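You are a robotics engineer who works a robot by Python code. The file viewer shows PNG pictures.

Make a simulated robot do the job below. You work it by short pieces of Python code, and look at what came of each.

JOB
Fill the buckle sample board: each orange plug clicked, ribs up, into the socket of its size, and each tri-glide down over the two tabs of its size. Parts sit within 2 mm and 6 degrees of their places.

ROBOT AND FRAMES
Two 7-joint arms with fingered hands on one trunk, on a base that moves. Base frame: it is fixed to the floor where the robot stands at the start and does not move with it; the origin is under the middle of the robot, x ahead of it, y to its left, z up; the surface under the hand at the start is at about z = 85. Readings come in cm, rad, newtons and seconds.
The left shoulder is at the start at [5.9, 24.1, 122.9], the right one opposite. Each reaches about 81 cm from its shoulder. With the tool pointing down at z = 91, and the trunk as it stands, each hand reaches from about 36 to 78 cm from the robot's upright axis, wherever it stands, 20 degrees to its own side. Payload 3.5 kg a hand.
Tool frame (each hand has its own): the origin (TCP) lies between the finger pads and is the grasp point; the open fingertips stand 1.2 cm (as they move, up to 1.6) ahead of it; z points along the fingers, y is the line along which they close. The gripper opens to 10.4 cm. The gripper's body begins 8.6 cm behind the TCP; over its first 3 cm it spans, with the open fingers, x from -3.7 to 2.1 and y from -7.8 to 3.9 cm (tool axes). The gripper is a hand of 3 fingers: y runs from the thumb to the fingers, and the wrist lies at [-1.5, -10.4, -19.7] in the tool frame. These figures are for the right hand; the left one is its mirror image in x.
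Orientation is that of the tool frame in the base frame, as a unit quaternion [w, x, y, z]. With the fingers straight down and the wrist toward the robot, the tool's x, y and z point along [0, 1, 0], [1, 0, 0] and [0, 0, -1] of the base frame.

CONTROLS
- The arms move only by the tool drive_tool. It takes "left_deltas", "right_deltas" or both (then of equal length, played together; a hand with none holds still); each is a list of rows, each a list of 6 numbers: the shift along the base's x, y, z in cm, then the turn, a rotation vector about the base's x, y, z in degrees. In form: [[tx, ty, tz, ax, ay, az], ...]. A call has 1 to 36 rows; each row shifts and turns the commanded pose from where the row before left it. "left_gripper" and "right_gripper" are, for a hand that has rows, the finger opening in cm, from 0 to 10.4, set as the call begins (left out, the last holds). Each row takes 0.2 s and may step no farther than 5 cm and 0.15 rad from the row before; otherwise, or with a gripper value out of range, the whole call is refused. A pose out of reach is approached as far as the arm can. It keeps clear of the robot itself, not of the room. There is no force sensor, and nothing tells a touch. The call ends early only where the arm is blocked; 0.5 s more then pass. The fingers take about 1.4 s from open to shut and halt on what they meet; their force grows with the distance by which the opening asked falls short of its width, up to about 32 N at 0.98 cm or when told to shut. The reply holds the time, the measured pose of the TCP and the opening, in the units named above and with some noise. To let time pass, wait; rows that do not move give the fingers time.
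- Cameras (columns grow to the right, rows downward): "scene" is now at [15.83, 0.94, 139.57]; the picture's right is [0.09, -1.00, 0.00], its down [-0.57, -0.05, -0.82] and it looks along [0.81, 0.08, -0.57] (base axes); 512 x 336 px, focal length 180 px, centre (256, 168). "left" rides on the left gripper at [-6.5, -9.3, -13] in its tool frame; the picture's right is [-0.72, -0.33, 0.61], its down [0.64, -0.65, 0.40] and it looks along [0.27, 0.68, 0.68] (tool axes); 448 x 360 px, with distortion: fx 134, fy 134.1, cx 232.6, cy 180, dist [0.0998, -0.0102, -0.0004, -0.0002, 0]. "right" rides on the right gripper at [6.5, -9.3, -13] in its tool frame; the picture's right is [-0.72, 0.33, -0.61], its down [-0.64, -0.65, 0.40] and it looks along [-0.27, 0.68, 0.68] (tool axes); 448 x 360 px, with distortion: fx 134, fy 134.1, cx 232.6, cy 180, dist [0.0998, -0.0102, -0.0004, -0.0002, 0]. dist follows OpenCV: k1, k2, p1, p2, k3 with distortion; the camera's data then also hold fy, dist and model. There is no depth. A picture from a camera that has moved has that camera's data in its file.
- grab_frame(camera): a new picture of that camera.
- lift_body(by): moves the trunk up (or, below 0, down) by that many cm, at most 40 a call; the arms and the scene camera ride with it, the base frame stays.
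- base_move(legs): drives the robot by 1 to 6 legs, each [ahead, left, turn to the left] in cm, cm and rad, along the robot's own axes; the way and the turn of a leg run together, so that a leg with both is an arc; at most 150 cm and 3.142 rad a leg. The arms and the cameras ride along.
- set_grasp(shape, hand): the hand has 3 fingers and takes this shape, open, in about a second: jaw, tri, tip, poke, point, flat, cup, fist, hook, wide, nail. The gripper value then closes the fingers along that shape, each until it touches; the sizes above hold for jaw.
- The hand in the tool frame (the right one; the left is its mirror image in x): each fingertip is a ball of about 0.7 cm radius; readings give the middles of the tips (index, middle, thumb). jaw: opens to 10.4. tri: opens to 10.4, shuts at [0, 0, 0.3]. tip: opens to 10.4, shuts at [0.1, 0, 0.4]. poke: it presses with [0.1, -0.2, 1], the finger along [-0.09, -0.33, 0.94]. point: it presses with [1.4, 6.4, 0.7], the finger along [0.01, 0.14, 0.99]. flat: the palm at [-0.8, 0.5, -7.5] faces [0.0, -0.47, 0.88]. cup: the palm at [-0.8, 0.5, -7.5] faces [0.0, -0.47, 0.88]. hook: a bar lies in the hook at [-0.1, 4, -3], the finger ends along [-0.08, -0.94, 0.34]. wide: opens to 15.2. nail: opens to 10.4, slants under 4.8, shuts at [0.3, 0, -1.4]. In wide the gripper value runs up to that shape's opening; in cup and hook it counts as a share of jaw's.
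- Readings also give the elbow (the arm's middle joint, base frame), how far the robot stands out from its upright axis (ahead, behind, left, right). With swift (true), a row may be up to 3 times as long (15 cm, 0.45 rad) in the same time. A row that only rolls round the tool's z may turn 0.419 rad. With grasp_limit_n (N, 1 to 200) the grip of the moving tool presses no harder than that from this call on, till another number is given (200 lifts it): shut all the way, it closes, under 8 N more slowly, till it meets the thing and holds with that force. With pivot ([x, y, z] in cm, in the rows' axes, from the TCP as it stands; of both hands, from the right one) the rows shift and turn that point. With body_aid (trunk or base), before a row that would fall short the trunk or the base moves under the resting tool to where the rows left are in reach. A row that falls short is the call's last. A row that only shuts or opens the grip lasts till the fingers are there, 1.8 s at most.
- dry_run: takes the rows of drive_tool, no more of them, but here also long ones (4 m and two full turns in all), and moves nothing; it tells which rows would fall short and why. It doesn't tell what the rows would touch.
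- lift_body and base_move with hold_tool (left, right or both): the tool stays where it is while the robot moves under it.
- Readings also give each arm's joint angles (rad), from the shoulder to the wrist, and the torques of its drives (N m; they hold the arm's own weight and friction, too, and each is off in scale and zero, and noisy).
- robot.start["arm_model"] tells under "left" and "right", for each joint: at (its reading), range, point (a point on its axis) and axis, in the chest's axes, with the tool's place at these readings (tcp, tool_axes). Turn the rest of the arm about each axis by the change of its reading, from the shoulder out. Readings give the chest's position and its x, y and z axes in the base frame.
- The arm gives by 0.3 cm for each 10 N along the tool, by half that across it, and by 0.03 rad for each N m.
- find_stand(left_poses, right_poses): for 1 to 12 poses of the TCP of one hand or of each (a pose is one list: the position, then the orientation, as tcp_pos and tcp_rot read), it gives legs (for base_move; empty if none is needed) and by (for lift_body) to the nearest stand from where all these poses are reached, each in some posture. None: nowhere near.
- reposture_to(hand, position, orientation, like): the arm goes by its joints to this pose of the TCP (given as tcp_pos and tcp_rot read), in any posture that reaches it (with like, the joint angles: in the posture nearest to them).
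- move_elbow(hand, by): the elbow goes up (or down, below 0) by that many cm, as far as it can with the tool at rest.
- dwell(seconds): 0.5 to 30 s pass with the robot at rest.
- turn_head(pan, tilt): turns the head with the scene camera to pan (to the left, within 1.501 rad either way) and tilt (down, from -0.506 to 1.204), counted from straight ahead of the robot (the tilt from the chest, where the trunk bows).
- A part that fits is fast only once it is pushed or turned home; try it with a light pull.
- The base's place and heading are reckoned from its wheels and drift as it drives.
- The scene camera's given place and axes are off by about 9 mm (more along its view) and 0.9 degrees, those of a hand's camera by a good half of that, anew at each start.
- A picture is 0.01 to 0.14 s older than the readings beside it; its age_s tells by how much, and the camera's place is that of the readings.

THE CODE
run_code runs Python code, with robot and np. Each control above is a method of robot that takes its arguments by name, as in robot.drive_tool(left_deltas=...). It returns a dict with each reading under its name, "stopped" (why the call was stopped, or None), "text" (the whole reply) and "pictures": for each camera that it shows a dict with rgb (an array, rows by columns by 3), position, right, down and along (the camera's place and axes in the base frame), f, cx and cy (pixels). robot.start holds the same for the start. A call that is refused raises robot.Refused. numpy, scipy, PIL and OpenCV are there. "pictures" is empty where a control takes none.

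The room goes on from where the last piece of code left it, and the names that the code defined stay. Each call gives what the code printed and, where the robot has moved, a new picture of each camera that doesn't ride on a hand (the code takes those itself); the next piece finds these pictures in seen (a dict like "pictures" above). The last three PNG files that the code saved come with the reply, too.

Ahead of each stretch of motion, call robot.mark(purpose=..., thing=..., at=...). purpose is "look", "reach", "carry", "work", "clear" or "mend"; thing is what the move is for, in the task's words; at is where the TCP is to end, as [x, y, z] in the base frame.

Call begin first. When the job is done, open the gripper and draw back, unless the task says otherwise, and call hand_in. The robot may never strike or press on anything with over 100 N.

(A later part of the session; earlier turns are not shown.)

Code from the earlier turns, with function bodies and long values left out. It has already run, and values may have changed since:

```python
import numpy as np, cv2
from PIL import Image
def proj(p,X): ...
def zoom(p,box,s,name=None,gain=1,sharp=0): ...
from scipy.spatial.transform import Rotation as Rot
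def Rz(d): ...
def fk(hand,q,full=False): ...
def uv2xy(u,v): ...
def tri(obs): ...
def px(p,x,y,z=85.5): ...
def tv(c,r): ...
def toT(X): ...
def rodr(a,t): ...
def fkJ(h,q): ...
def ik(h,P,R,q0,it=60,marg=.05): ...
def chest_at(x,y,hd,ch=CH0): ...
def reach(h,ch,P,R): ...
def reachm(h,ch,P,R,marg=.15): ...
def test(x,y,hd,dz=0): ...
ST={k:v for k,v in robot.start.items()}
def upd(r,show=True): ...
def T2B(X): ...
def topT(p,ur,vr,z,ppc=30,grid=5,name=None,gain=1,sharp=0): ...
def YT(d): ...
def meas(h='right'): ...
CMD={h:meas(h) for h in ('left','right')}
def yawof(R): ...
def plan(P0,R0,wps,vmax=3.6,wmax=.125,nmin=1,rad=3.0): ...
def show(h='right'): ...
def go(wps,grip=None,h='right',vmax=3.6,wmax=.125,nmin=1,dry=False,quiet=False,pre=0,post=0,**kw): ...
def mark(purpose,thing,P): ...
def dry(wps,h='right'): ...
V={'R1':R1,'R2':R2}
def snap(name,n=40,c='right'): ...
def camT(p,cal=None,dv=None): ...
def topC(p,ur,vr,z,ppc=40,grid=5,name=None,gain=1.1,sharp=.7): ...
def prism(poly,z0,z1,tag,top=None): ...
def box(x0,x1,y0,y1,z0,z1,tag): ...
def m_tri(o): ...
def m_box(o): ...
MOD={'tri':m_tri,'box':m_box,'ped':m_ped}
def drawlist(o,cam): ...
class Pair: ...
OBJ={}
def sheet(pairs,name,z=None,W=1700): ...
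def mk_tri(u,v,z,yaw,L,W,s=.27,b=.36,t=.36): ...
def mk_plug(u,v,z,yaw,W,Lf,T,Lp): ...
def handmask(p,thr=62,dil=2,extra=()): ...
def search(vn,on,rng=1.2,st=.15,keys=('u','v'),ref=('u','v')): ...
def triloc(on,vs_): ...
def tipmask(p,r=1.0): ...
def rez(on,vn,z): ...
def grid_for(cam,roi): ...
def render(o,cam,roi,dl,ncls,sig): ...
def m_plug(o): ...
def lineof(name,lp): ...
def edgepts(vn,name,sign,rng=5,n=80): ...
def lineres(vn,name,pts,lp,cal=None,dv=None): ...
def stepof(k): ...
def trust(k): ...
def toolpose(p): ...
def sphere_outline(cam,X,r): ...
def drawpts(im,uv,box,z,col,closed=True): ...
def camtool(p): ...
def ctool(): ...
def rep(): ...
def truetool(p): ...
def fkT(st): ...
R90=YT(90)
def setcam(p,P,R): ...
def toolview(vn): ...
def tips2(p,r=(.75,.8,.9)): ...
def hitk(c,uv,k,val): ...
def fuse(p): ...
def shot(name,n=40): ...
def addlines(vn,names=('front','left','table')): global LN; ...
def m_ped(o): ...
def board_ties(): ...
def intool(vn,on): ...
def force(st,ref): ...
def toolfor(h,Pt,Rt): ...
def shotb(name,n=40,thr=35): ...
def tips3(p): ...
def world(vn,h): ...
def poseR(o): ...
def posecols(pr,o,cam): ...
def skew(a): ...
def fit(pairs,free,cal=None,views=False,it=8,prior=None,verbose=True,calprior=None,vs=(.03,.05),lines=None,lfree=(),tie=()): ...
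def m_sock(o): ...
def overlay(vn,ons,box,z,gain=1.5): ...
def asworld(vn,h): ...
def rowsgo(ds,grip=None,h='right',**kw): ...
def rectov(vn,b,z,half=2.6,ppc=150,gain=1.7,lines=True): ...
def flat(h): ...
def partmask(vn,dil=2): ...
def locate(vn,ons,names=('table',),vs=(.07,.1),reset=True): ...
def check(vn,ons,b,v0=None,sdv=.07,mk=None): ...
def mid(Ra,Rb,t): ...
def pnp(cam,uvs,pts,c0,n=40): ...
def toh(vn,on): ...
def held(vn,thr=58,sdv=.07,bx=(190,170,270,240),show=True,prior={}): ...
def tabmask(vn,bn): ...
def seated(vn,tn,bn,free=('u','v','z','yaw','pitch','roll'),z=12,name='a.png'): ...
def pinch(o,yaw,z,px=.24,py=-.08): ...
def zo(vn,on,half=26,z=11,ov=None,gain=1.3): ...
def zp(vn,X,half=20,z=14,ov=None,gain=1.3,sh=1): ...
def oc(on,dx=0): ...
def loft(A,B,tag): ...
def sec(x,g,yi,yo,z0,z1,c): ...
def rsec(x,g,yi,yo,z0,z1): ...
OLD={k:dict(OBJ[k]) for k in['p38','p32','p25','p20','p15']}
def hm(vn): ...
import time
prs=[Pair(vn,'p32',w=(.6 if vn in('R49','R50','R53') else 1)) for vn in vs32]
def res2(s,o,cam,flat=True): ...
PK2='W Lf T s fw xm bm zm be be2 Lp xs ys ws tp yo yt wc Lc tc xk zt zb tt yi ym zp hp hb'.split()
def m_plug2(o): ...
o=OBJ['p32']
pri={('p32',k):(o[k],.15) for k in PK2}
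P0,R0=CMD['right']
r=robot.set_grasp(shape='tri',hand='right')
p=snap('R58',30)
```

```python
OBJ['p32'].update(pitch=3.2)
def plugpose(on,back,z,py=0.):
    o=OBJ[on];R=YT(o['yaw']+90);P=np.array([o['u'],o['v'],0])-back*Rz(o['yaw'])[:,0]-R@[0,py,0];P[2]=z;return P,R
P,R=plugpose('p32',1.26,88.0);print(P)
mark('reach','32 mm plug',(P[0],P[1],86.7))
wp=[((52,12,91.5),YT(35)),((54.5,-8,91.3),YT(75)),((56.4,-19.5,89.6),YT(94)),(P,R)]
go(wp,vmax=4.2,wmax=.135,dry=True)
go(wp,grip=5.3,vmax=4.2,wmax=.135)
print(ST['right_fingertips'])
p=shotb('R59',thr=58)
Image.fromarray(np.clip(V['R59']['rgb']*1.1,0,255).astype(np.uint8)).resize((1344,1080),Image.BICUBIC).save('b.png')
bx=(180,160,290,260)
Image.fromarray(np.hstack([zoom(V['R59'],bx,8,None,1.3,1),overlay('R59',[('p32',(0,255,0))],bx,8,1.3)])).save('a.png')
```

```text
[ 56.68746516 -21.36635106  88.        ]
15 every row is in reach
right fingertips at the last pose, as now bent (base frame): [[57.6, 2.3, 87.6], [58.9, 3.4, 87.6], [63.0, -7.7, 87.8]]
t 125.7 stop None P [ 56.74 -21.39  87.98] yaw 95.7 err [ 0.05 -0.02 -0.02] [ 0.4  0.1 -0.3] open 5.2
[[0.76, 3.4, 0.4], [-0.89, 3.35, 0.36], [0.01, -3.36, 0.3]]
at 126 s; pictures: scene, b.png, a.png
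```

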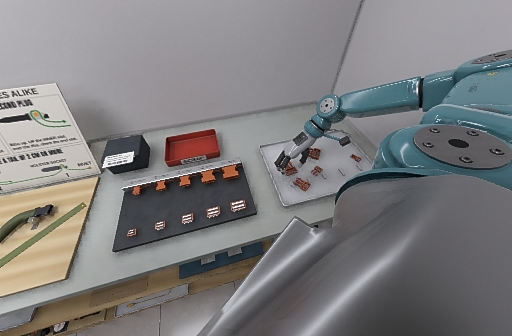

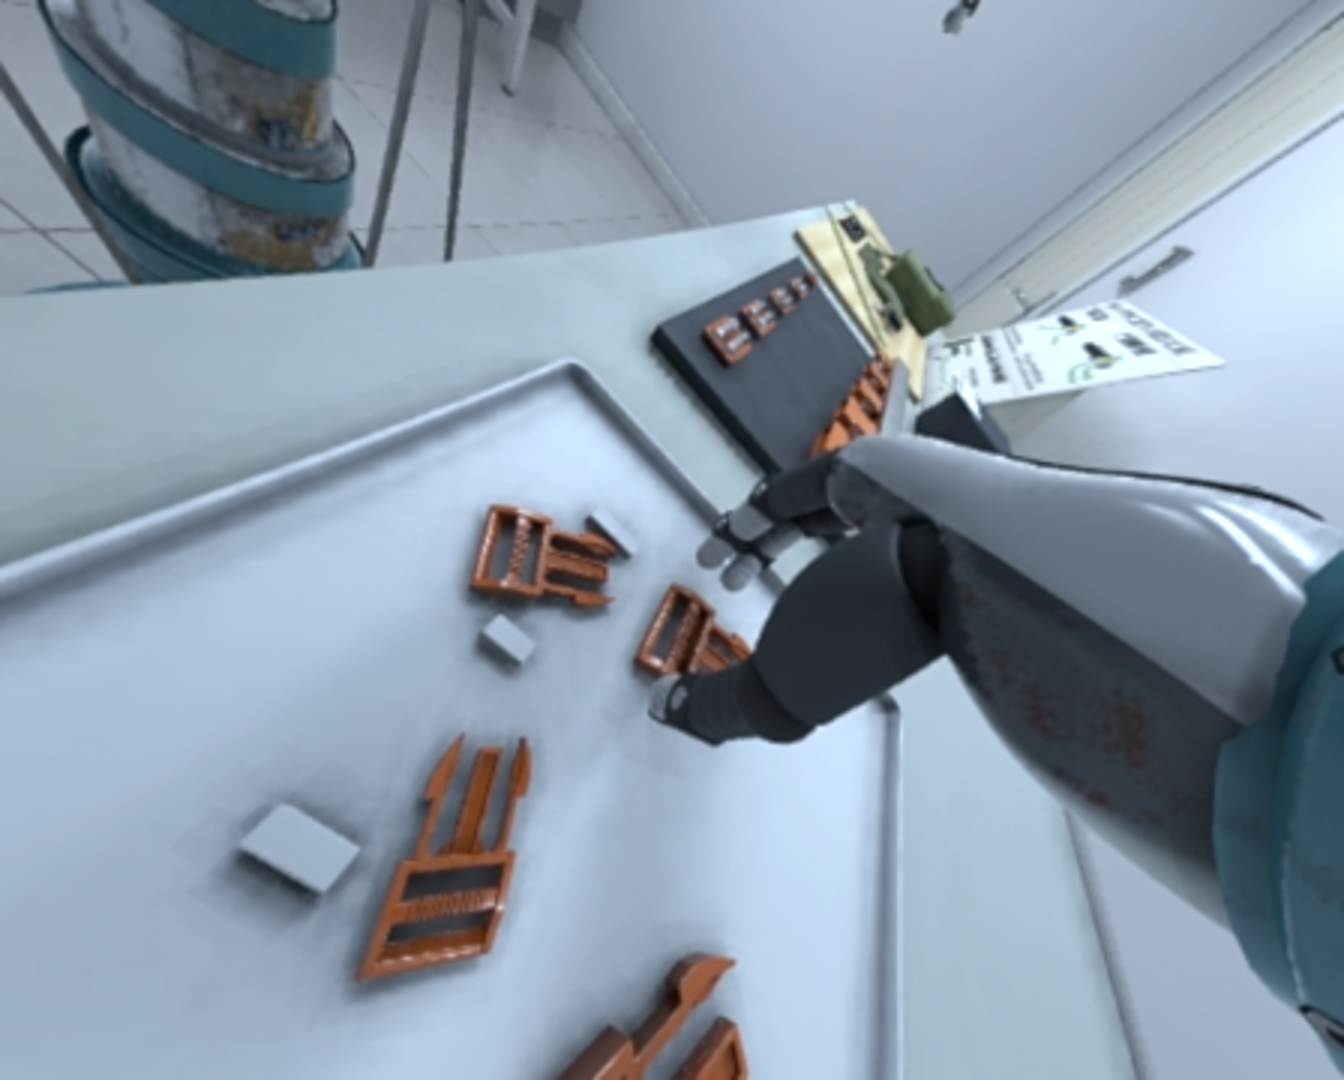

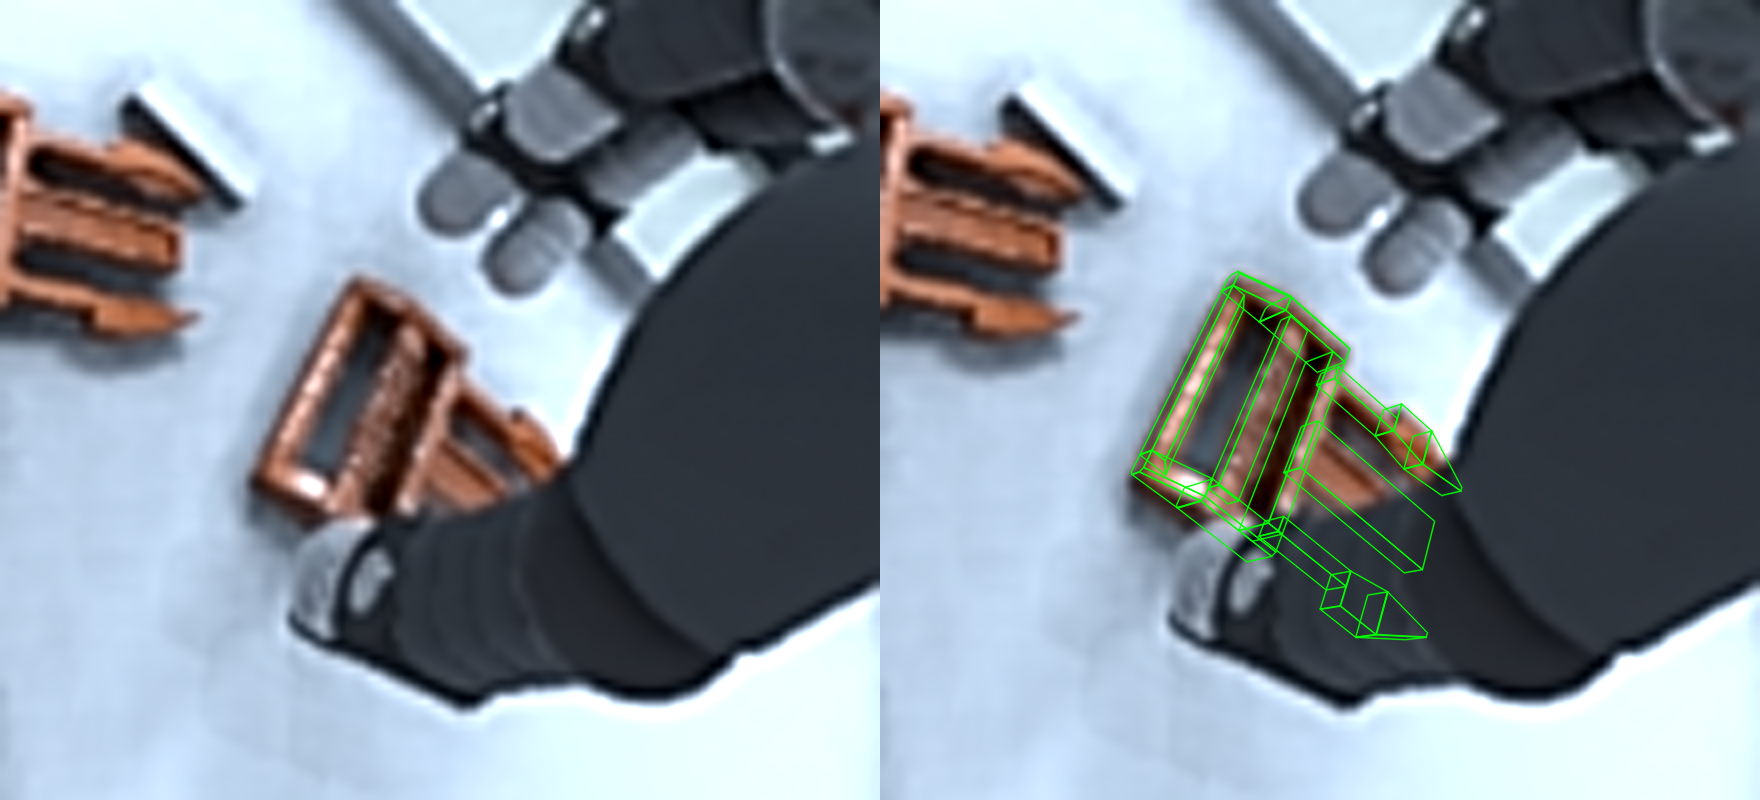

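```python
FL=85.48
ref=OBJ['p32'];ref.update(T=.9,tp=.55,tc=.55,tt=.55,z=85.94,pitch=3.0,zm=.38,zb=-.45,zt=-.02,hp=0,hb=0)
XK='Lf fw xm bm be be2 Lp xs Lc xk'.split();YK='W s ys ws yo yt wc yi ym'.split();ZK='T zm tp tc zt zb tt'.split()
for on,sz in(('p38',1.13),('p25',.85),('p20',.73),('p15',.62)):
    o=OBJ[on];d=OLD[on];sx=(d['Lp']+d['Lf'])/(OLD['p32']['Lp']+OLD['p32']['Lf']);sy=d['W']/OLD['p32']['W']
    o.update({k:ref[k]*sx for k in XK});o.update({k:ref[k]*sy for k in YK});o.update({k:ref[k]*sz for k in ZK})
    o.update(m='plug2',lam=4,lw=.3,zp=0,hp=0,hb=0,pitch=3.,z=FL+o['T']/2)
FK2=[k for k in PK2 if k not in('zp','hp','hb')]
def ties(on):
    o=OBJ[on]
    return [({(on,'z'):1,(on,'T'):-.5},FL,.015),({(on,'z'):1,(on,'tt'):-.5,(on,'pitch'):-o['Lp']*np.pi/180},FL,.03),({(on,'tt'):1,(on,'tp'):-1},0,.01),({(on,'tc'):1,(on,'tp'):-1},0,.02)]
VS={'p32':['R2','R3','R45','R49','R59'],'p38':['R3','R25','R45','R49','R50'],'p25':['R2','R3','R45','R59','R30','R36'],'p20':['R3','R45','R59','R5','R23']}
def wv(vn,on): return .6 if np.linalg.norm(camT(V[vn])['position']-oc(on))<15.5 else 1
prs=[Pair(vn,on,w=wv(vn,on)) for on in VS for vn in VS[on]]
pri={(on,k):(OBJ[on][k],.06) for on in VS for k in FK2}
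t0=time.time()
fit(prs,{on:['u','v','z','yaw','pitch']+FK2 for on in VS},views=['R45','R49','R50','R59','R25','R30','R36'],vs=(.08,.1),it=6,prior=pri,tie=sum([ties(on) for on in VS],[]))
print(time.time()-t0)
sheet([p for p in prs if p.vn in('R45','R59')],'a.png',z=5)
```

```text
p32 u=57.95(0.01) v=-21.23(0.01) z=85.93(0.01) yaw=6.12(0.09) pitch=3.16(0.26) W=4.21(0.01) Lf=2.47(0.01) T=0.88(0.02) s=0.38(0.01) fw=0.31(0.01) xm=1.16(0.01) bm=0.44(0.01) zm=0.38(0.02) be=0.29(0.01) be2=0.57(0.01) Lp=3.51(0.03) xs=1.60(0.03) ys=1.52(0.01) ws=0.28(0.02) tp=0.54(0.02) yo=1.98(0.02) yt=1.41(0.02) wc=0.96(0.02) Lc=3.04(0.03) tc=0.53(0.02) xk=1.54(0.03) zt=-0.01(0.02) zb=-0.37(0.03) tt=0.54(0.02) yi=1.24(0.02) ym=1.99(0.02)
p38 u=62.81(0.01) v=-33.03(0.01) z=85.95(0.01) yaw=51.08(0.12) pitch=2.89(0.19) W=5.04(0.02) Lf=2.71(0.01) T=0.92(0.02) s=0.48(0.01) fw=0.32(0.01) xm=1.32(0.02) bm=0.55(0.03) zm=0.46(0.02) be=0.34(0.02) be2=0.68(0.03) Lp=3.90(0.03) xs=1.76(0.03) ys=1.80(0.01) ws=0.35(0.02) tp=0.58(0.02) yo=2.36(0.03) yt=1.65(0.02) wc=1.09(0.02) Lc=3.41(0.02) tc=0.57(0.02) xk=1.74(0.03) zt=-0.03(0.02) zb=-0.48(0.03) tt=0.58(0.02) yi=1.55(0.02) ym=2.39(0.02)
p25 u=50.34(0.01) v=-22.95(0.01) z=85.86(0.01) yaw=32.87(0.09) pitch=2.40(0.29) W=3.31(0.01) Lf=2.15(0.01) T=0.74(0.02) s=0.31(0.01) fw=0.28(0.01) xm=1.03(0.01) bm=0.38(0.01) zm=0.35(0.02) be=0.29(0.01) be2=0.47(0.01) Lp=3.03(0.03) xs=1.36(0.02) ys=1.19(0.00) ws=0.22(0.01) tp=0.47(0.02) yo=1.56(0.02) yt=1.09(0.01) wc=0.72(0.01) Lc=2.62(0.02) tc=0.47(0.02) xk=1.36(0.03) zt=-0.00(0.02) zb=-0.28(0.03) tt=0.48(0.02) yi=0.99(0.01) ym=1.58(0.01)
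p20 u=54.51(0.01) v=-30.63(0.01) z=85.79(0.01) yaw=118.59(0.22) pitch=2.71(0.46) W=2.57(0.02) Lf=1.89(0.02) T=0.62(0.03) s=0.22(0.02) fw=0.26(0.02) xm=0.91(0.01) bm=0.35(0.02) zm=0.29(0.03) be=0.32(0.03) be2=0.44(0.02) Lp=2.62(0.03) xs=1.17(0.03) ys=0.94(0.01) ws=0.15(0.02) tp=0.39(0.02) yo=1.24(0.03) yt=0.88(0.02) wc=0.55(0.02) Lc=2.32(0.02) tc=0.39(0.03) xk=1.17(0.04) zt=-0.04(0.03) zb=-0.37(0.04) tt=0.39(0.02) yi=0.77(0.02) ym=1.23(0.02)
R45 [-0.22  0.   -0.13 -0.11 -0.08 -0.1 ]; R49 [-0.18 -0.04 -0.1   0.08 -0.06 -0.09]; R59 [-0.03 -0.04  0.07  0.09  0.01 -0.09]; R25 [-0.05  0.02 -0.    0.03 -0.05  0.03]; R50 [-0.14 -0.02 -0.03  0.   -0.04  0.04]; R30 [-0.01  0.   -0.02  0.    0.01  0.  ]; R36 [-0.01 -0.01 -0.01  0.01 -0.01  0.  ]; cost 2414.8 rms 
51.553117990493774
at 126 s; pictures: a.png
```

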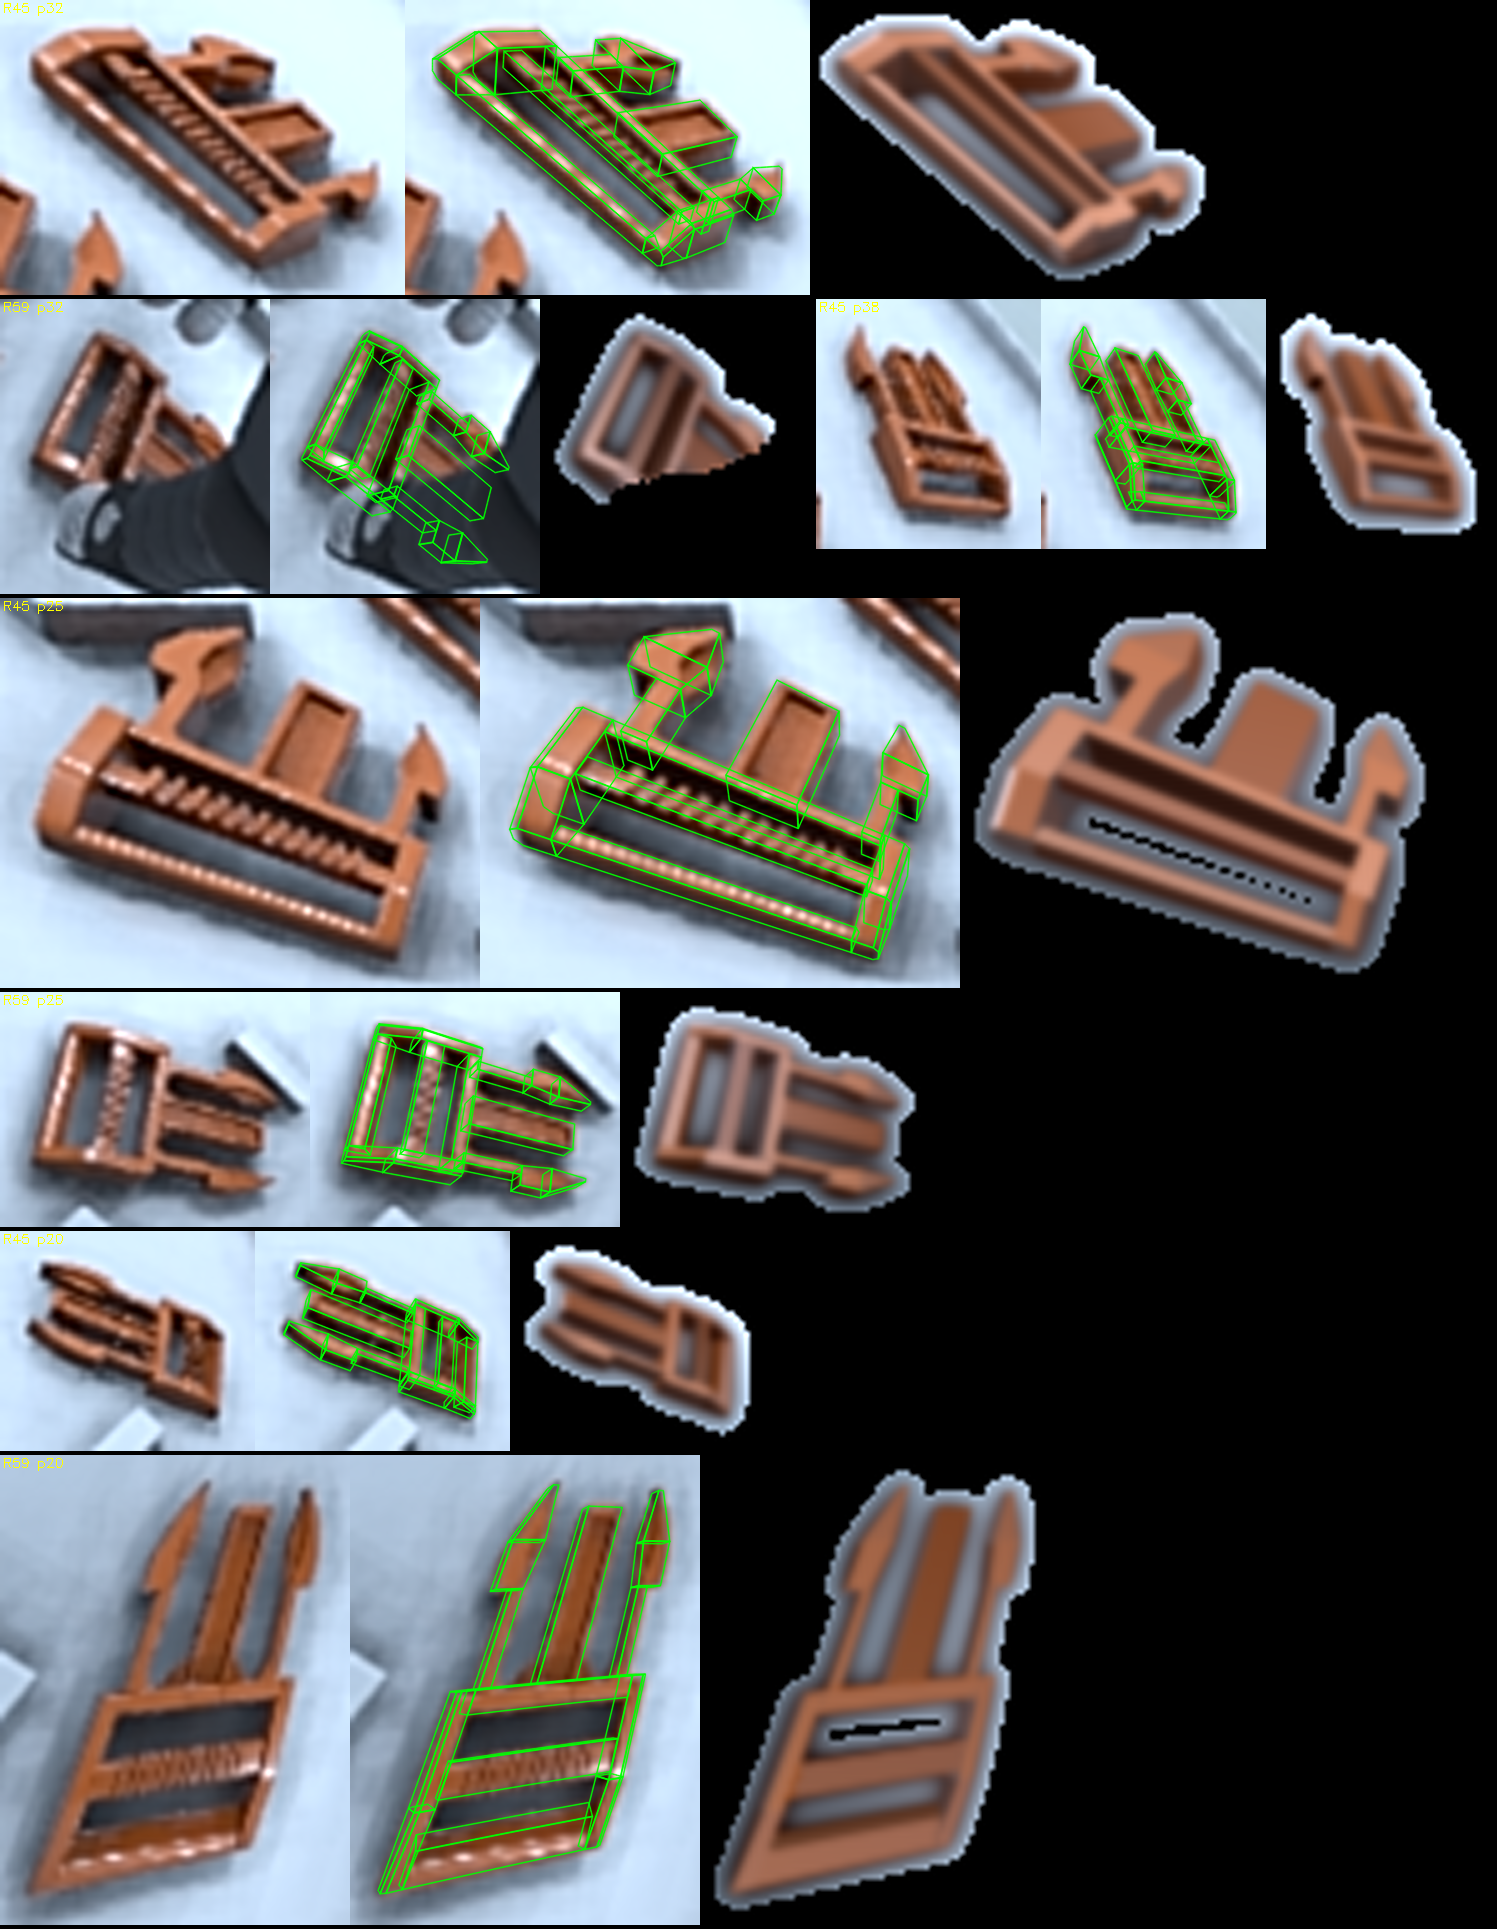

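```python
Ptrue,Rtrue=truetool(V['R59']);print(Ptrue-CMD['right'][0],Rot.from_matrix(Rtrue@CMD['right'][1].T).as_rotvec(degrees=True))
P,R=plugpose('p32',1.3,86.64)
Pc=P-.7*(Ptrue-CMD['right'][0]);print(P,Pc)
go([(Pc,R)],vmax=.6,post=1)
print(ST['right_fingertips'],force(ST,V['R59']['st']))
def tipsT(p):
    q=dict(p);setcam(q,np.zeros(3),R90);q['dv']=np.zeros(6);cam=camT(q);ex=[]
    for t,rr in zip(p['st']['right_fingertips'],(.78,.78,.95)):
        for dz in(0,-.6):
            X=R90@(np.array(t)+[0,0,dz]);uv=proj(cam,X);ex.append((uv[0],uv[1],rr*134/((X-cam['position'])@cam['along'])))
    return ex
def shott(name,n=40,thr=58):
    p=shot(name,n);p['mask']=handmask(p,thr=thr,extra=tipsT(p));toolview(name);return p
p=shott('R60')
locate('R60',['p32','p25','p20'])
print(intool('R60','p32'))
def showm(vn,ov,bx=(190,160,290,250),gain=1.3,name='a.png'):
    z=int(900/(bx[2]-bx[0]));im=np.array(overlay(vn,ov,bx,z,gain)).copy()
    m=cv2.resize(V[vn]['mask'][bx[1]:bx[3],bx[0]:bx[2]].astype(np.uint8),None,fx=z,fy=z,interpolation=cv2.INTER_NEAREST)
    cv2.drawContours(im,cv2.findContours(m,cv2.RETR_LIST,cv2.CHAIN_APPROX_NONE)[0],-1,(255,0,255),1)
    Image.fromarray(np.hstack([zoom(V[vn],bx,z,None,gain,1),im])).save(name)
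showm('R60',[('p32',(0,255,0))])
```

```text
[-0.03550963  0.0714998  -0.05350344] [ 4.71325557e-01  3.25016165e-04 -1.54795504e-01]
[ 56.66160443 -21.36646183  86.64      ] [ 56.68646118 -21.4165117   86.67745241]
t 126.8 stop None P [ 56.75 -21.54  86.73] yaw 95.7 err [ 0.06 -0.12  0.05] [ 0.1 -0.  -0.4] open 5.2
[[0.76, 3.4, 0.4], [-0.89, 3.35, 0.36], [0.01, -3.36, 0.3]] [-0.   0.8  0.4]
lines [0.06]
R60 [-0.04 -0.12  0.11  0.01 -0.08 -0.09]; cost 500.5 rms [('R60', 'p32', 4.3), ('R60', 'p25', 4.7), ('R60', 'p20', 5.2)]
tool [ 56.65 -21.48  86.68] minus cmd [-0.04 -0.07  0.  ]
[-1.32797654  0.11940174  0.75050739]
at 127 s; pictures: scene, a.png
```

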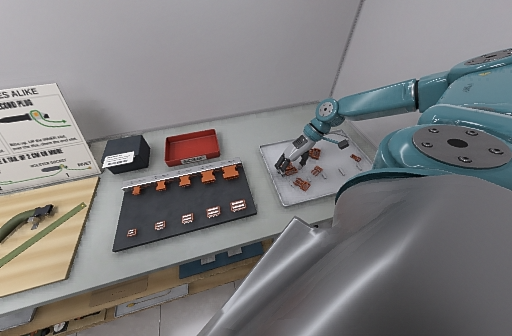

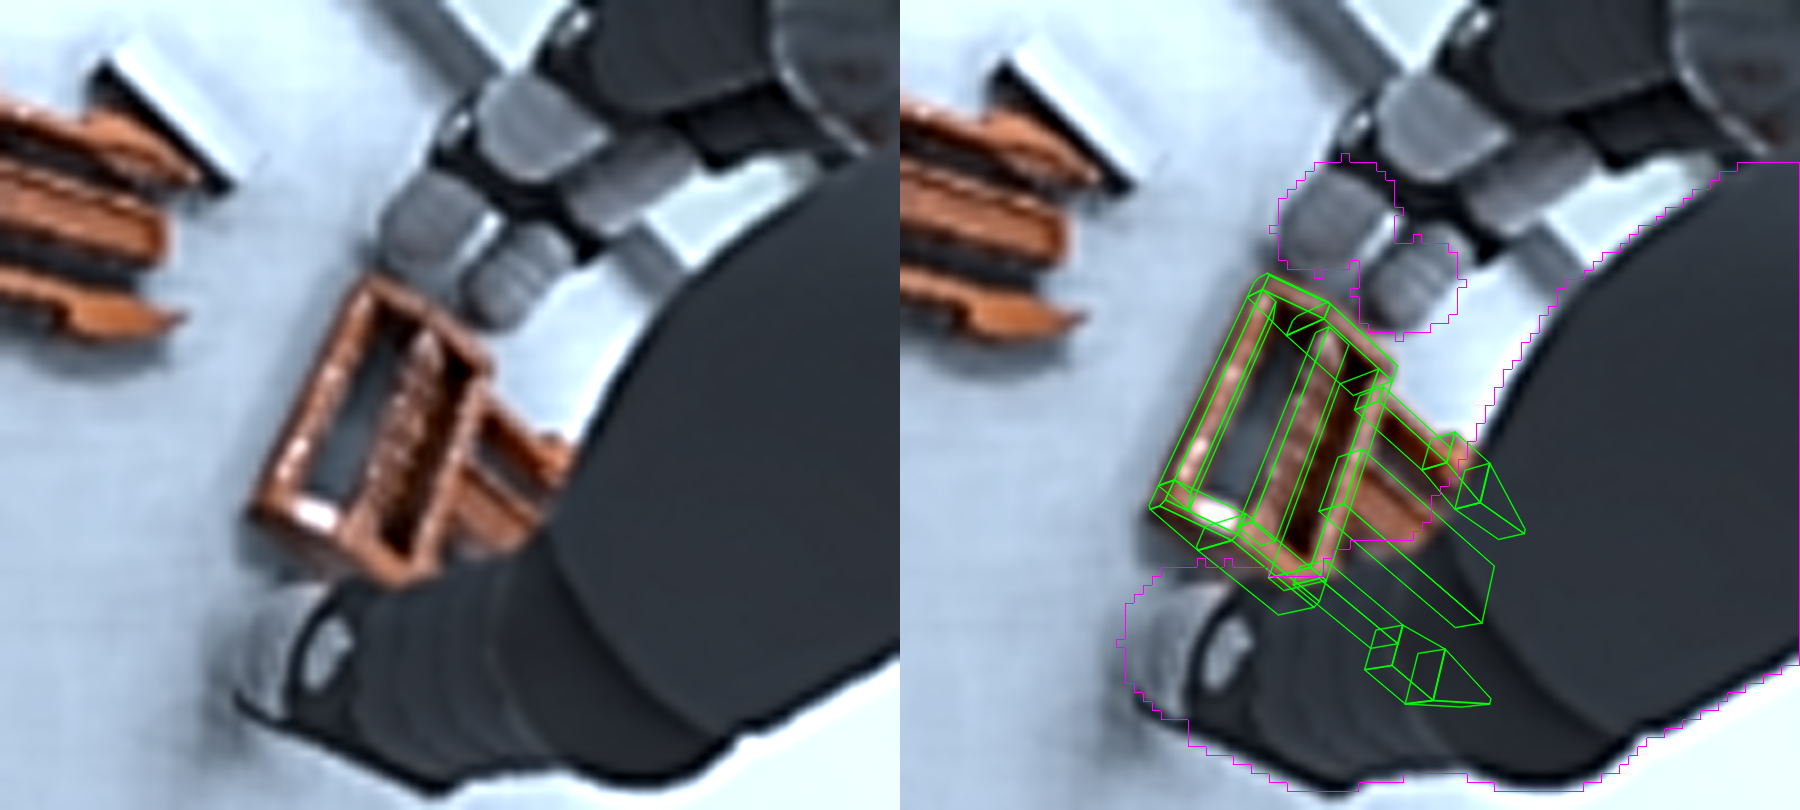

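```python
rowsgo([[0,.08,-.1],[0,0,0]],grip=4.7)
print(ST['right_fingertips'],force(ST,V['R60']['st']))
rowsgo([[0,0,0]],grip=0,grasp_limit_n=20)
print(ST['right_fingertips'],force(ST,V['R60']['st']))
p=shott('R61');locate('R61',['p25','p20'])
OBJ['h']=toh('R61','p32');H0=dict(OBJ['h'])
def pp(h): return {k:round(float(h[k]),2) for k in['u','v','z','yaw','pitch','roll']}
print(pp(H0))
fit([Pair('R61h','h')],{'h':['u','v','yaw']},it=5,verbose=False)
fit([Pair('R61h','h')],{'h':['u','v','z','yaw','pitch','roll']},it=6,prior={('h','u'):(H0['u'],.04)})
showm('R61h',[('h',(0,255,0))])
```

```text
t 127.5 stop None P [ 56.73 -21.42  86.65] yaw 95.7 err [ 0.04 -0.08  0.07] [ 0.1 -0.  -0.4] open 4.67
[[0.8, 3.26, 0.38], [-0.93, 3.08, 0.48], [0.01, -2.96, 0.23]] [ 0.  -0.  -0.8]
t 128.4 stop None P [ 56.74 -21.42  86.65] yaw 95.7 err [ 0.05 -0.08  0.07] [ 0.1 -0.  -0.4] open 3.9
[[0.77, 2.64, 0.36], [-0.95, 2.58, 0.35], [-0.02, -2.56, 0.16]] [ 0.2  0.2 -0.8]
lines [0.06]
R61 [-0.09 -0.12  0.04 -0.01 -0.11 -0.07]; cost 468.7 rms [('R61', 'p25', 4.7), ('R61', 'p20', 5.3)]
tool [ 56.59 -21.37  86.68] minus cmd [-0.1  -0.03  0.1 ]
{'u': 1.37, 'v': 0.0, 'z': -0.75, 'yaw': 0.26, 'pitch': 3.2, 'roll': -0.12}
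h u=1.37(0.04) v=-0.06(0.09) z=-0.63(0.11) yaw=0.04(1.08) pitch=3.80(2.57) roll=-2.21(2.06)
cost 36.5 rms [('R61h', 'h', 4.0)]
at 128 s; pictures: scene, a.png
```

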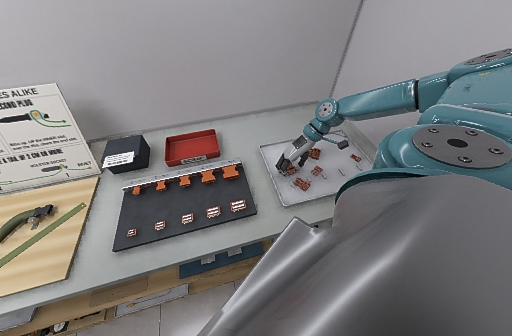

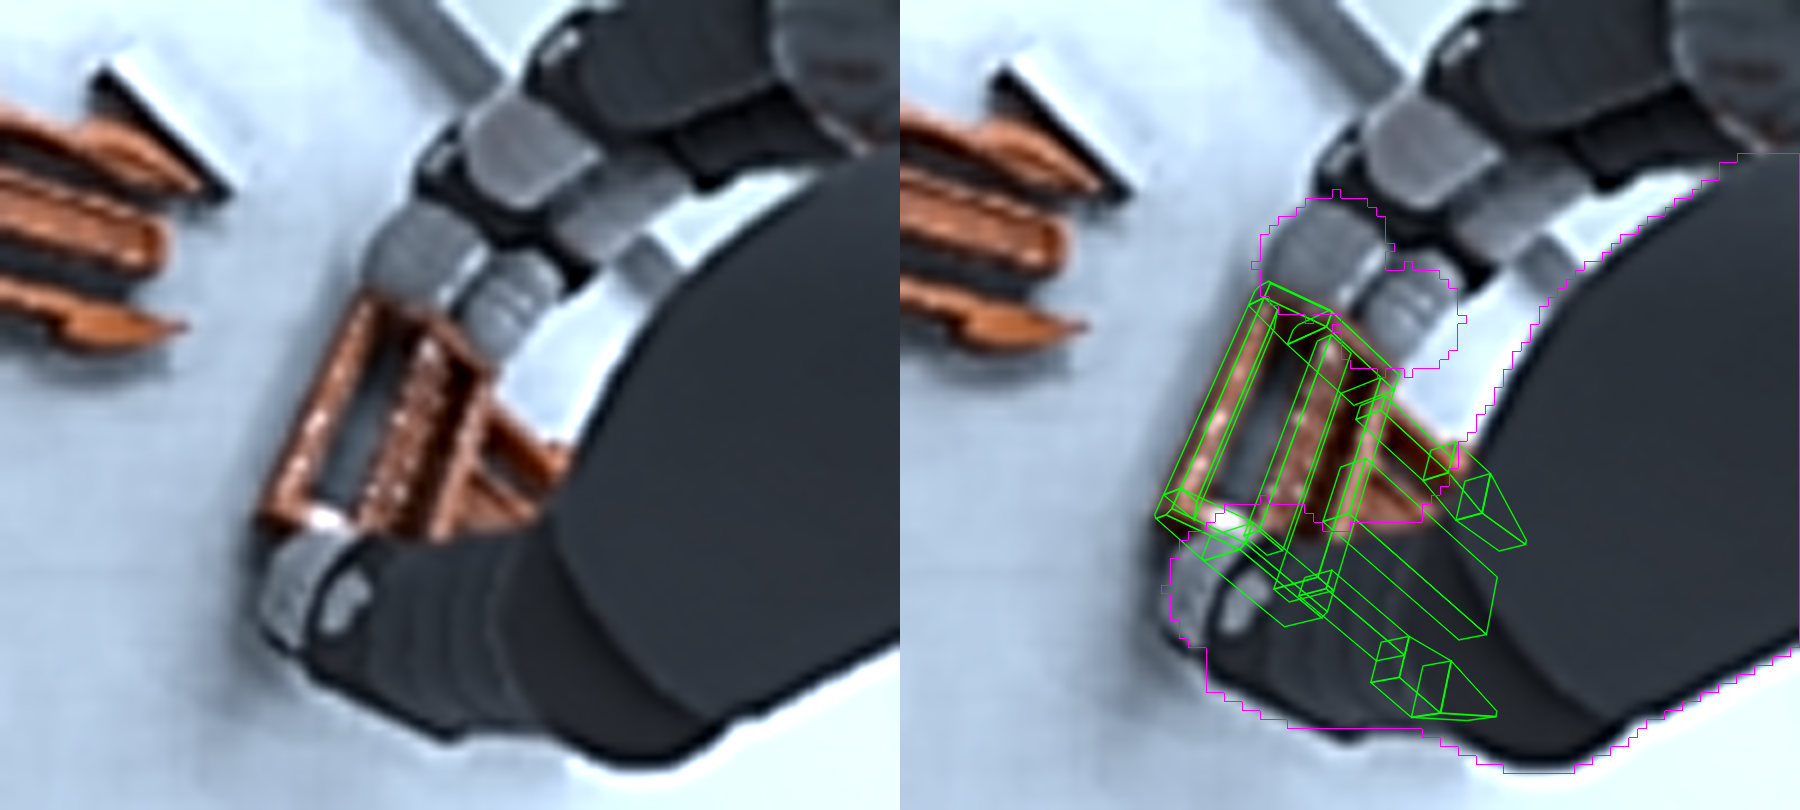

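```python
ax=Rz(OBJ['p32']['yaw'])[:,0]*1.3
rowsgo([[0,0,0],[0,0,-.12,*ax],[0,0,-.12]],grip=4.7,grasp_limit_n=200)
print(ST['right_fingertips'],force(ST,V['R60']['st']))
p=shott('R62');locate('R62',['p25','p20'])
OBJ['tmp']=dict(OBJ['p32']);fit([Pair('R62','tmp')],{'tmp':['u','v','yaw']},it=6)
print(pp(toh('R62','tmp')))
showm('R62',[('tmp',(0,255,0))])
```

```text
t 130.0 stop None P [ 56.69 -21.36  86.58] yaw 95.9 err [ 0.   -0.03  0.24] [-0.1 -0.  -0.3] open 4.64
[[0.86, 3.03, 0.43], [-0.74, 3.03, 0.38], [-0.07, -3.16, 0.25]] [1.  0.5 5. ]
lines [0.11]
R62 [-0.03 -0.07  0.11 -0.06 -0.14  0.06]; cost 395.8 rms [('R62', 'p25', 4.8), ('R62', 'p20', 4.5)]
tool [ 56.56 -21.29  86.53] minus cmd [-0.12  0.05  0.19]
tmp u=57.94(0.02) v=-21.21(0.03) yaw=5.94(0.68)
cost 46.4 rms [('R62', 'tmp', 4.1)]
{'u': 1.38, 'v': -0.07, 'z': -0.59, 'yaw': 0.02, 'pitch': 3.05, 'roll': -1.09}
at 130 s; pictures: scene, a.png
```

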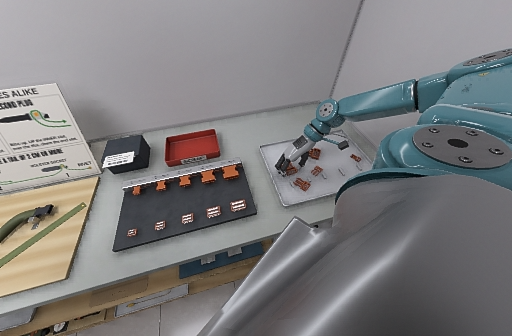

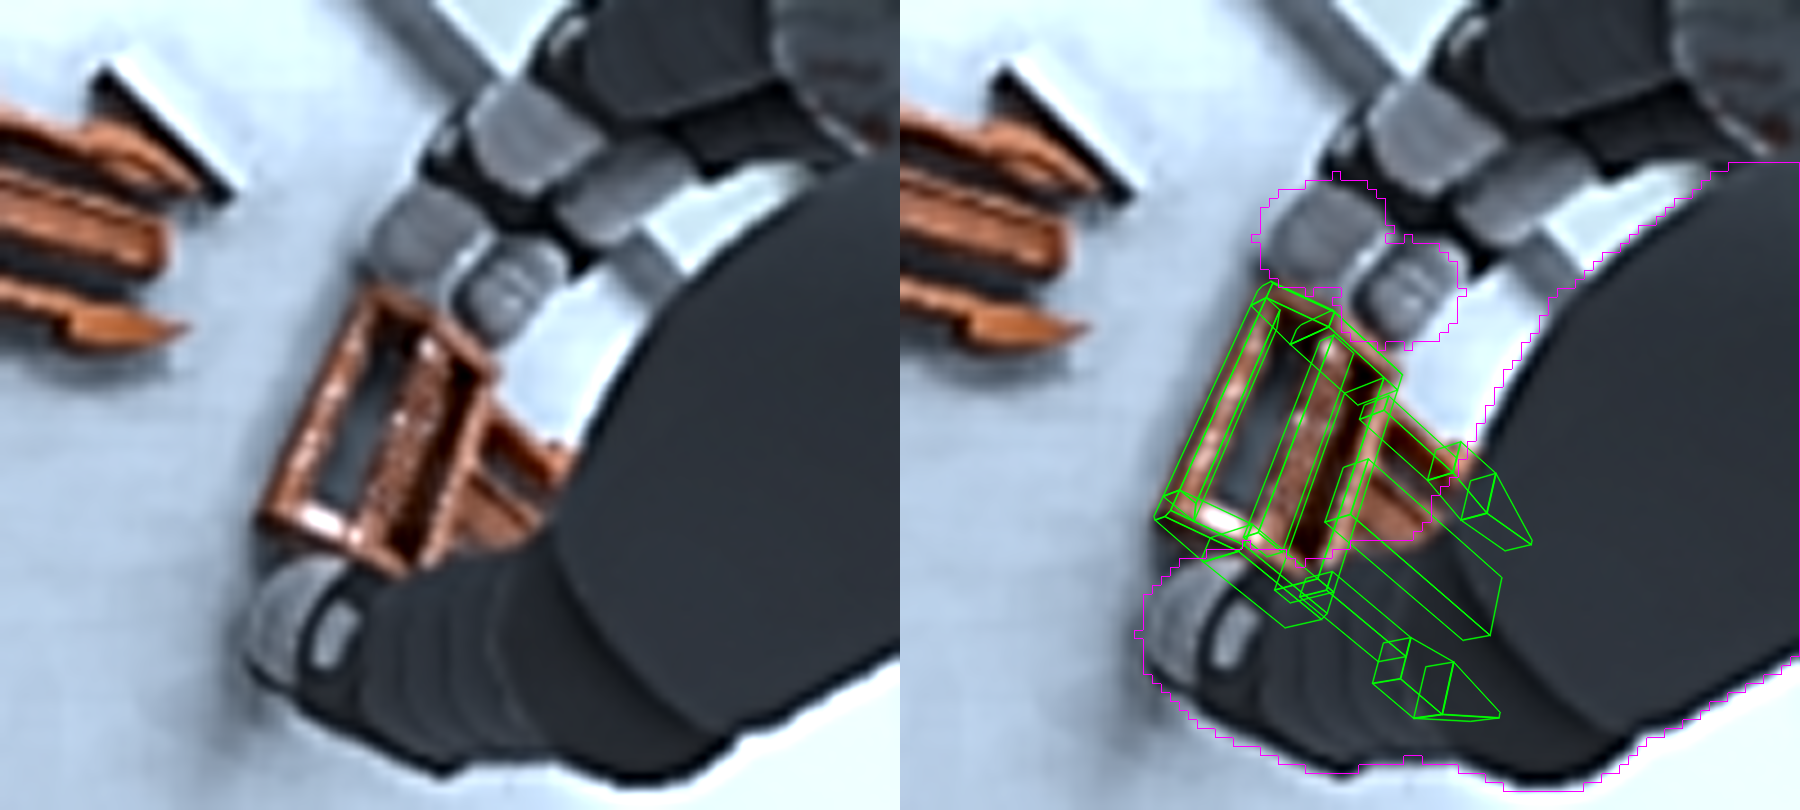

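```python
H0=toh('R62','tmp')
rowsgo([[0,0,0]],grip=0,grasp_limit_n=10)
print(ST['right_fingertips'],force(ST,V['R60']['st']))
p=shott('R63')
def hfit(vn,H0,su=.05,sv=.1,sz=.1,sa=3,base=None):
    OBJ['h']=dict(H0)
    pri={('h','u'):(H0['u'],su),('h','v'):(H0['v'],sv),('h','z'):(H0['z'],sz),**{('h',k):(H0[k],sa) for k in('yaw','pitch','roll')}}
    pr=Pair(vn+'h','h',w=2.5,mask=base)
    fit([pr],{'h':['u','v','z','yaw','pitch','roll']},it=8,prior=pri)
    h=OBJ['h'];tip=np.array([h[k] for k in'uvz'])+poseR(h)@[h['Lp'],0,0];print('tip in hand',np.round(tip,2));return dict(h)
mk=V['R63']['mask']
a=hfit('R62',H0,base=mk);b_=hfit('R63',H0,base=mk)
mark('carry','32 mm plug',(57.5,7.2,88.9))
rowsgo([[0,0,.5],[0,0,.8],[0,.3,.7]])
print(ST['right_fingertips'])
p=shott('R64');c_=hfit('R64',H0,base=mk)
showm('R64h',[('h',(0,255,0))])
```

```text
t 130.9 stop None P [ 56.76 -21.45  86.49] yaw 95.6 err [ 0.07 -0.11  0.15] [-0.4 -0.1 -0.5] open 3.87
[[0.88, 2.5, 0.42], [-0.88, 2.51, 0.46], [-0.02, -2.9, 0.37]] [ 1.1 -1.7  5.1]
h u=1.35(0.03) v=-0.08(0.04) z=-0.59(0.05) yaw=0.11(0.36) pitch=4.87(0.91) roll=-1.30(0.66)
cost 239.0 rms [('R62h', 'h', 4.0)]
tip in hand [ 4.85 -0.07 -0.89]
h u=1.40(0.03) v=-0.20(0.04) z=-0.64(0.05) yaw=0.49(0.38) pitch=2.90(0.93) roll=-1.51(0.70)
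cost 242.7 rms [('R63h', 'h', 4.1)]
tip in hand [ 4.9  -0.17 -0.82]
t 132.0 stop None P [ 56.62 -21.15  88.4 ] yaw 95.7 err [-0.07 -0.11  0.06] [-0.  -0.  -0.4] open 3.63
[[0.73, 2.46, 0.39], [-0.88, 2.51, 0.46], [0.08, -2.73, 0.29]]
h u=1.39(0.03) v=-0.14(0.04) z=-0.63(0.05) yaw=-0.19(0.33) pitch=1.81(0.77) roll=-2.31(0.63)
cost 194.1 rms [('R64h', 'h', 3.8)]
tip in hand [ 4.9  -0.15 -0.74]
at 132 s; pictures: scene, a.png
```

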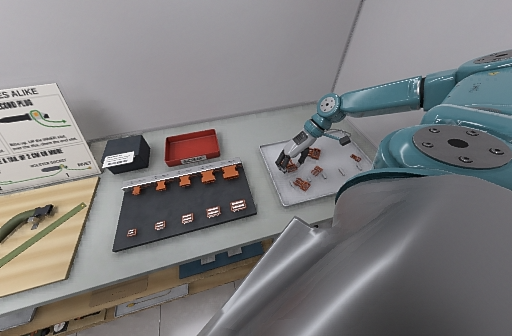

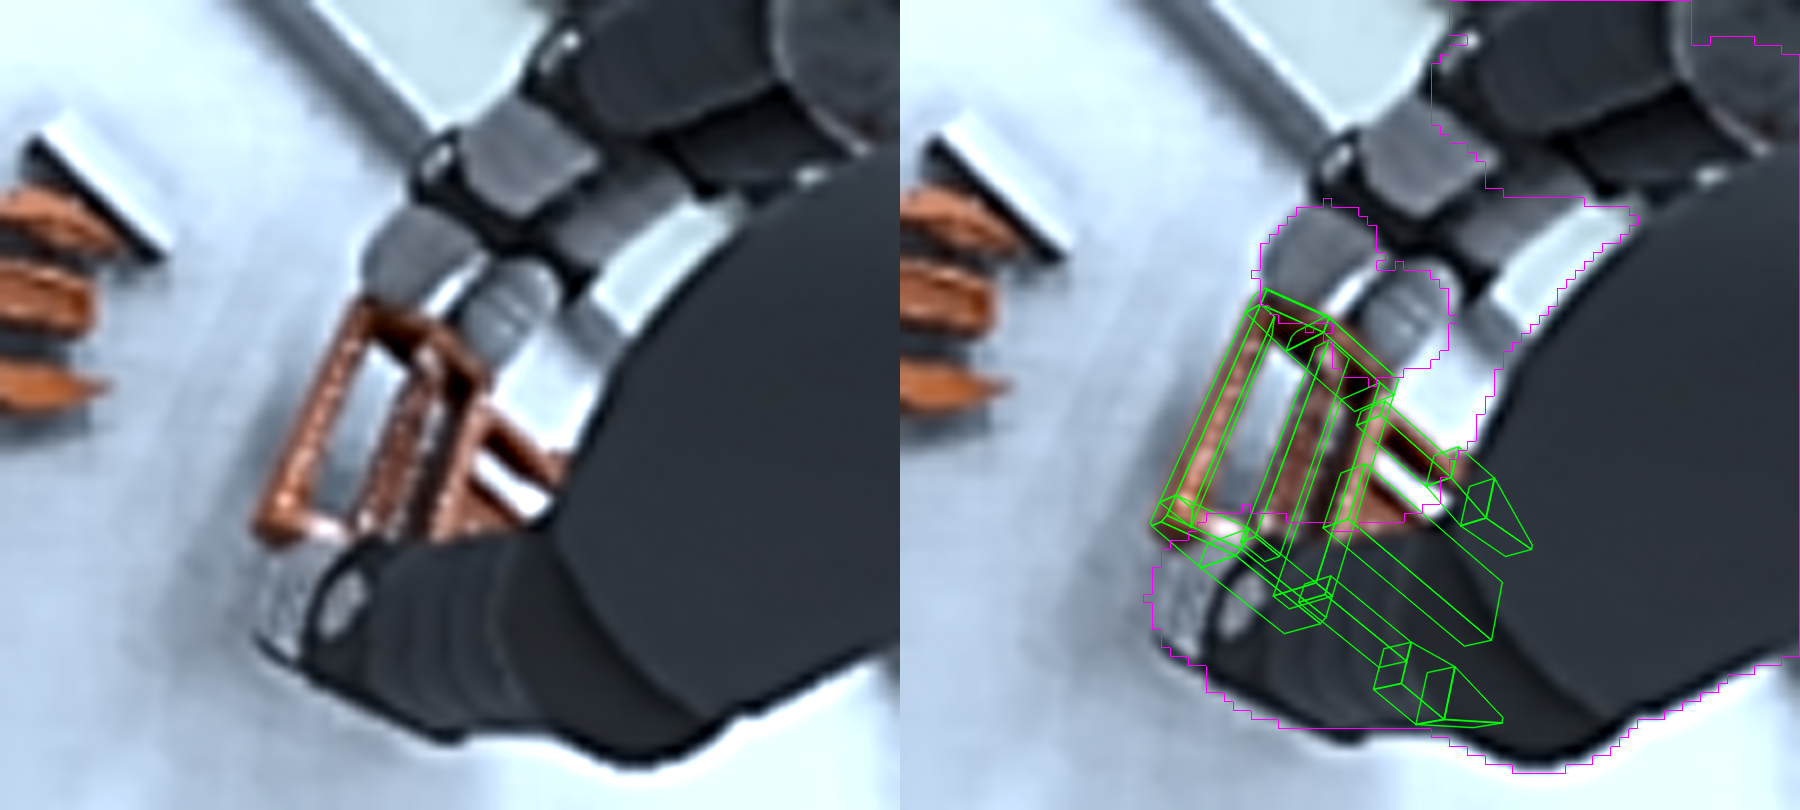

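```python
hh=dict(OBJ['h'],pitch=1.5,roll=-1.6,yaw=0.)
s=OBJ['s32'];Rs=Rz(s['yaw'])
Pt,Rt=toolfor(hh,np.array([s['u'],s['v'],s['z']])-Rs[:,0]*(hh['Lp']+1.0),Rs);print(Pt,Rot.from_matrix(Rt@R90.T).as_euler('ZYX',degrees=True))
mark('carry','32 mm plug',Pt+[4.5,0,0])
wp=[((55.5,-17,90.0),mid(CMD['right'][1],Rt,.2)),((52.7,-4,90.3),mid(CMD['right'][1],Rt,.8)),((52.5,5.5,89.6),Rt),(Pt,Rt)]
go(wp,vmax=3.6,post=1)
print(ST['right_fingertips'])
p=shott('R65',thr=35)
Image.fromarray(np.clip(V['R65']['rgb']*1.3,0,255).astype(np.uint8)).resize((1344,1080),Image.BICUBIC).save('b.png')
showm('R65',[(asworld('R65',OBJ['h']),(0,255,0)),('s32',(0,255,255)),('s25',(0,255,255))],gain=1.7,bx=(190,160,310,260))
```

```text
[52.93390791  7.31718354 88.89299221] [-0.323933   -1.49941504  1.60054818]
t 134.4 stop None P [53.28  7.23 88.93] yaw 89.8 err [ 0.34 -0.09  0.04] [ 0.  -0.   0.1] open 3.59
[[0.73, 2.46, 0.39], [-0.88, 2.51, 0.46], [-0.05, -2.67, 0.29]]
at 134 s; pictures: scene, b.png, a.png
```

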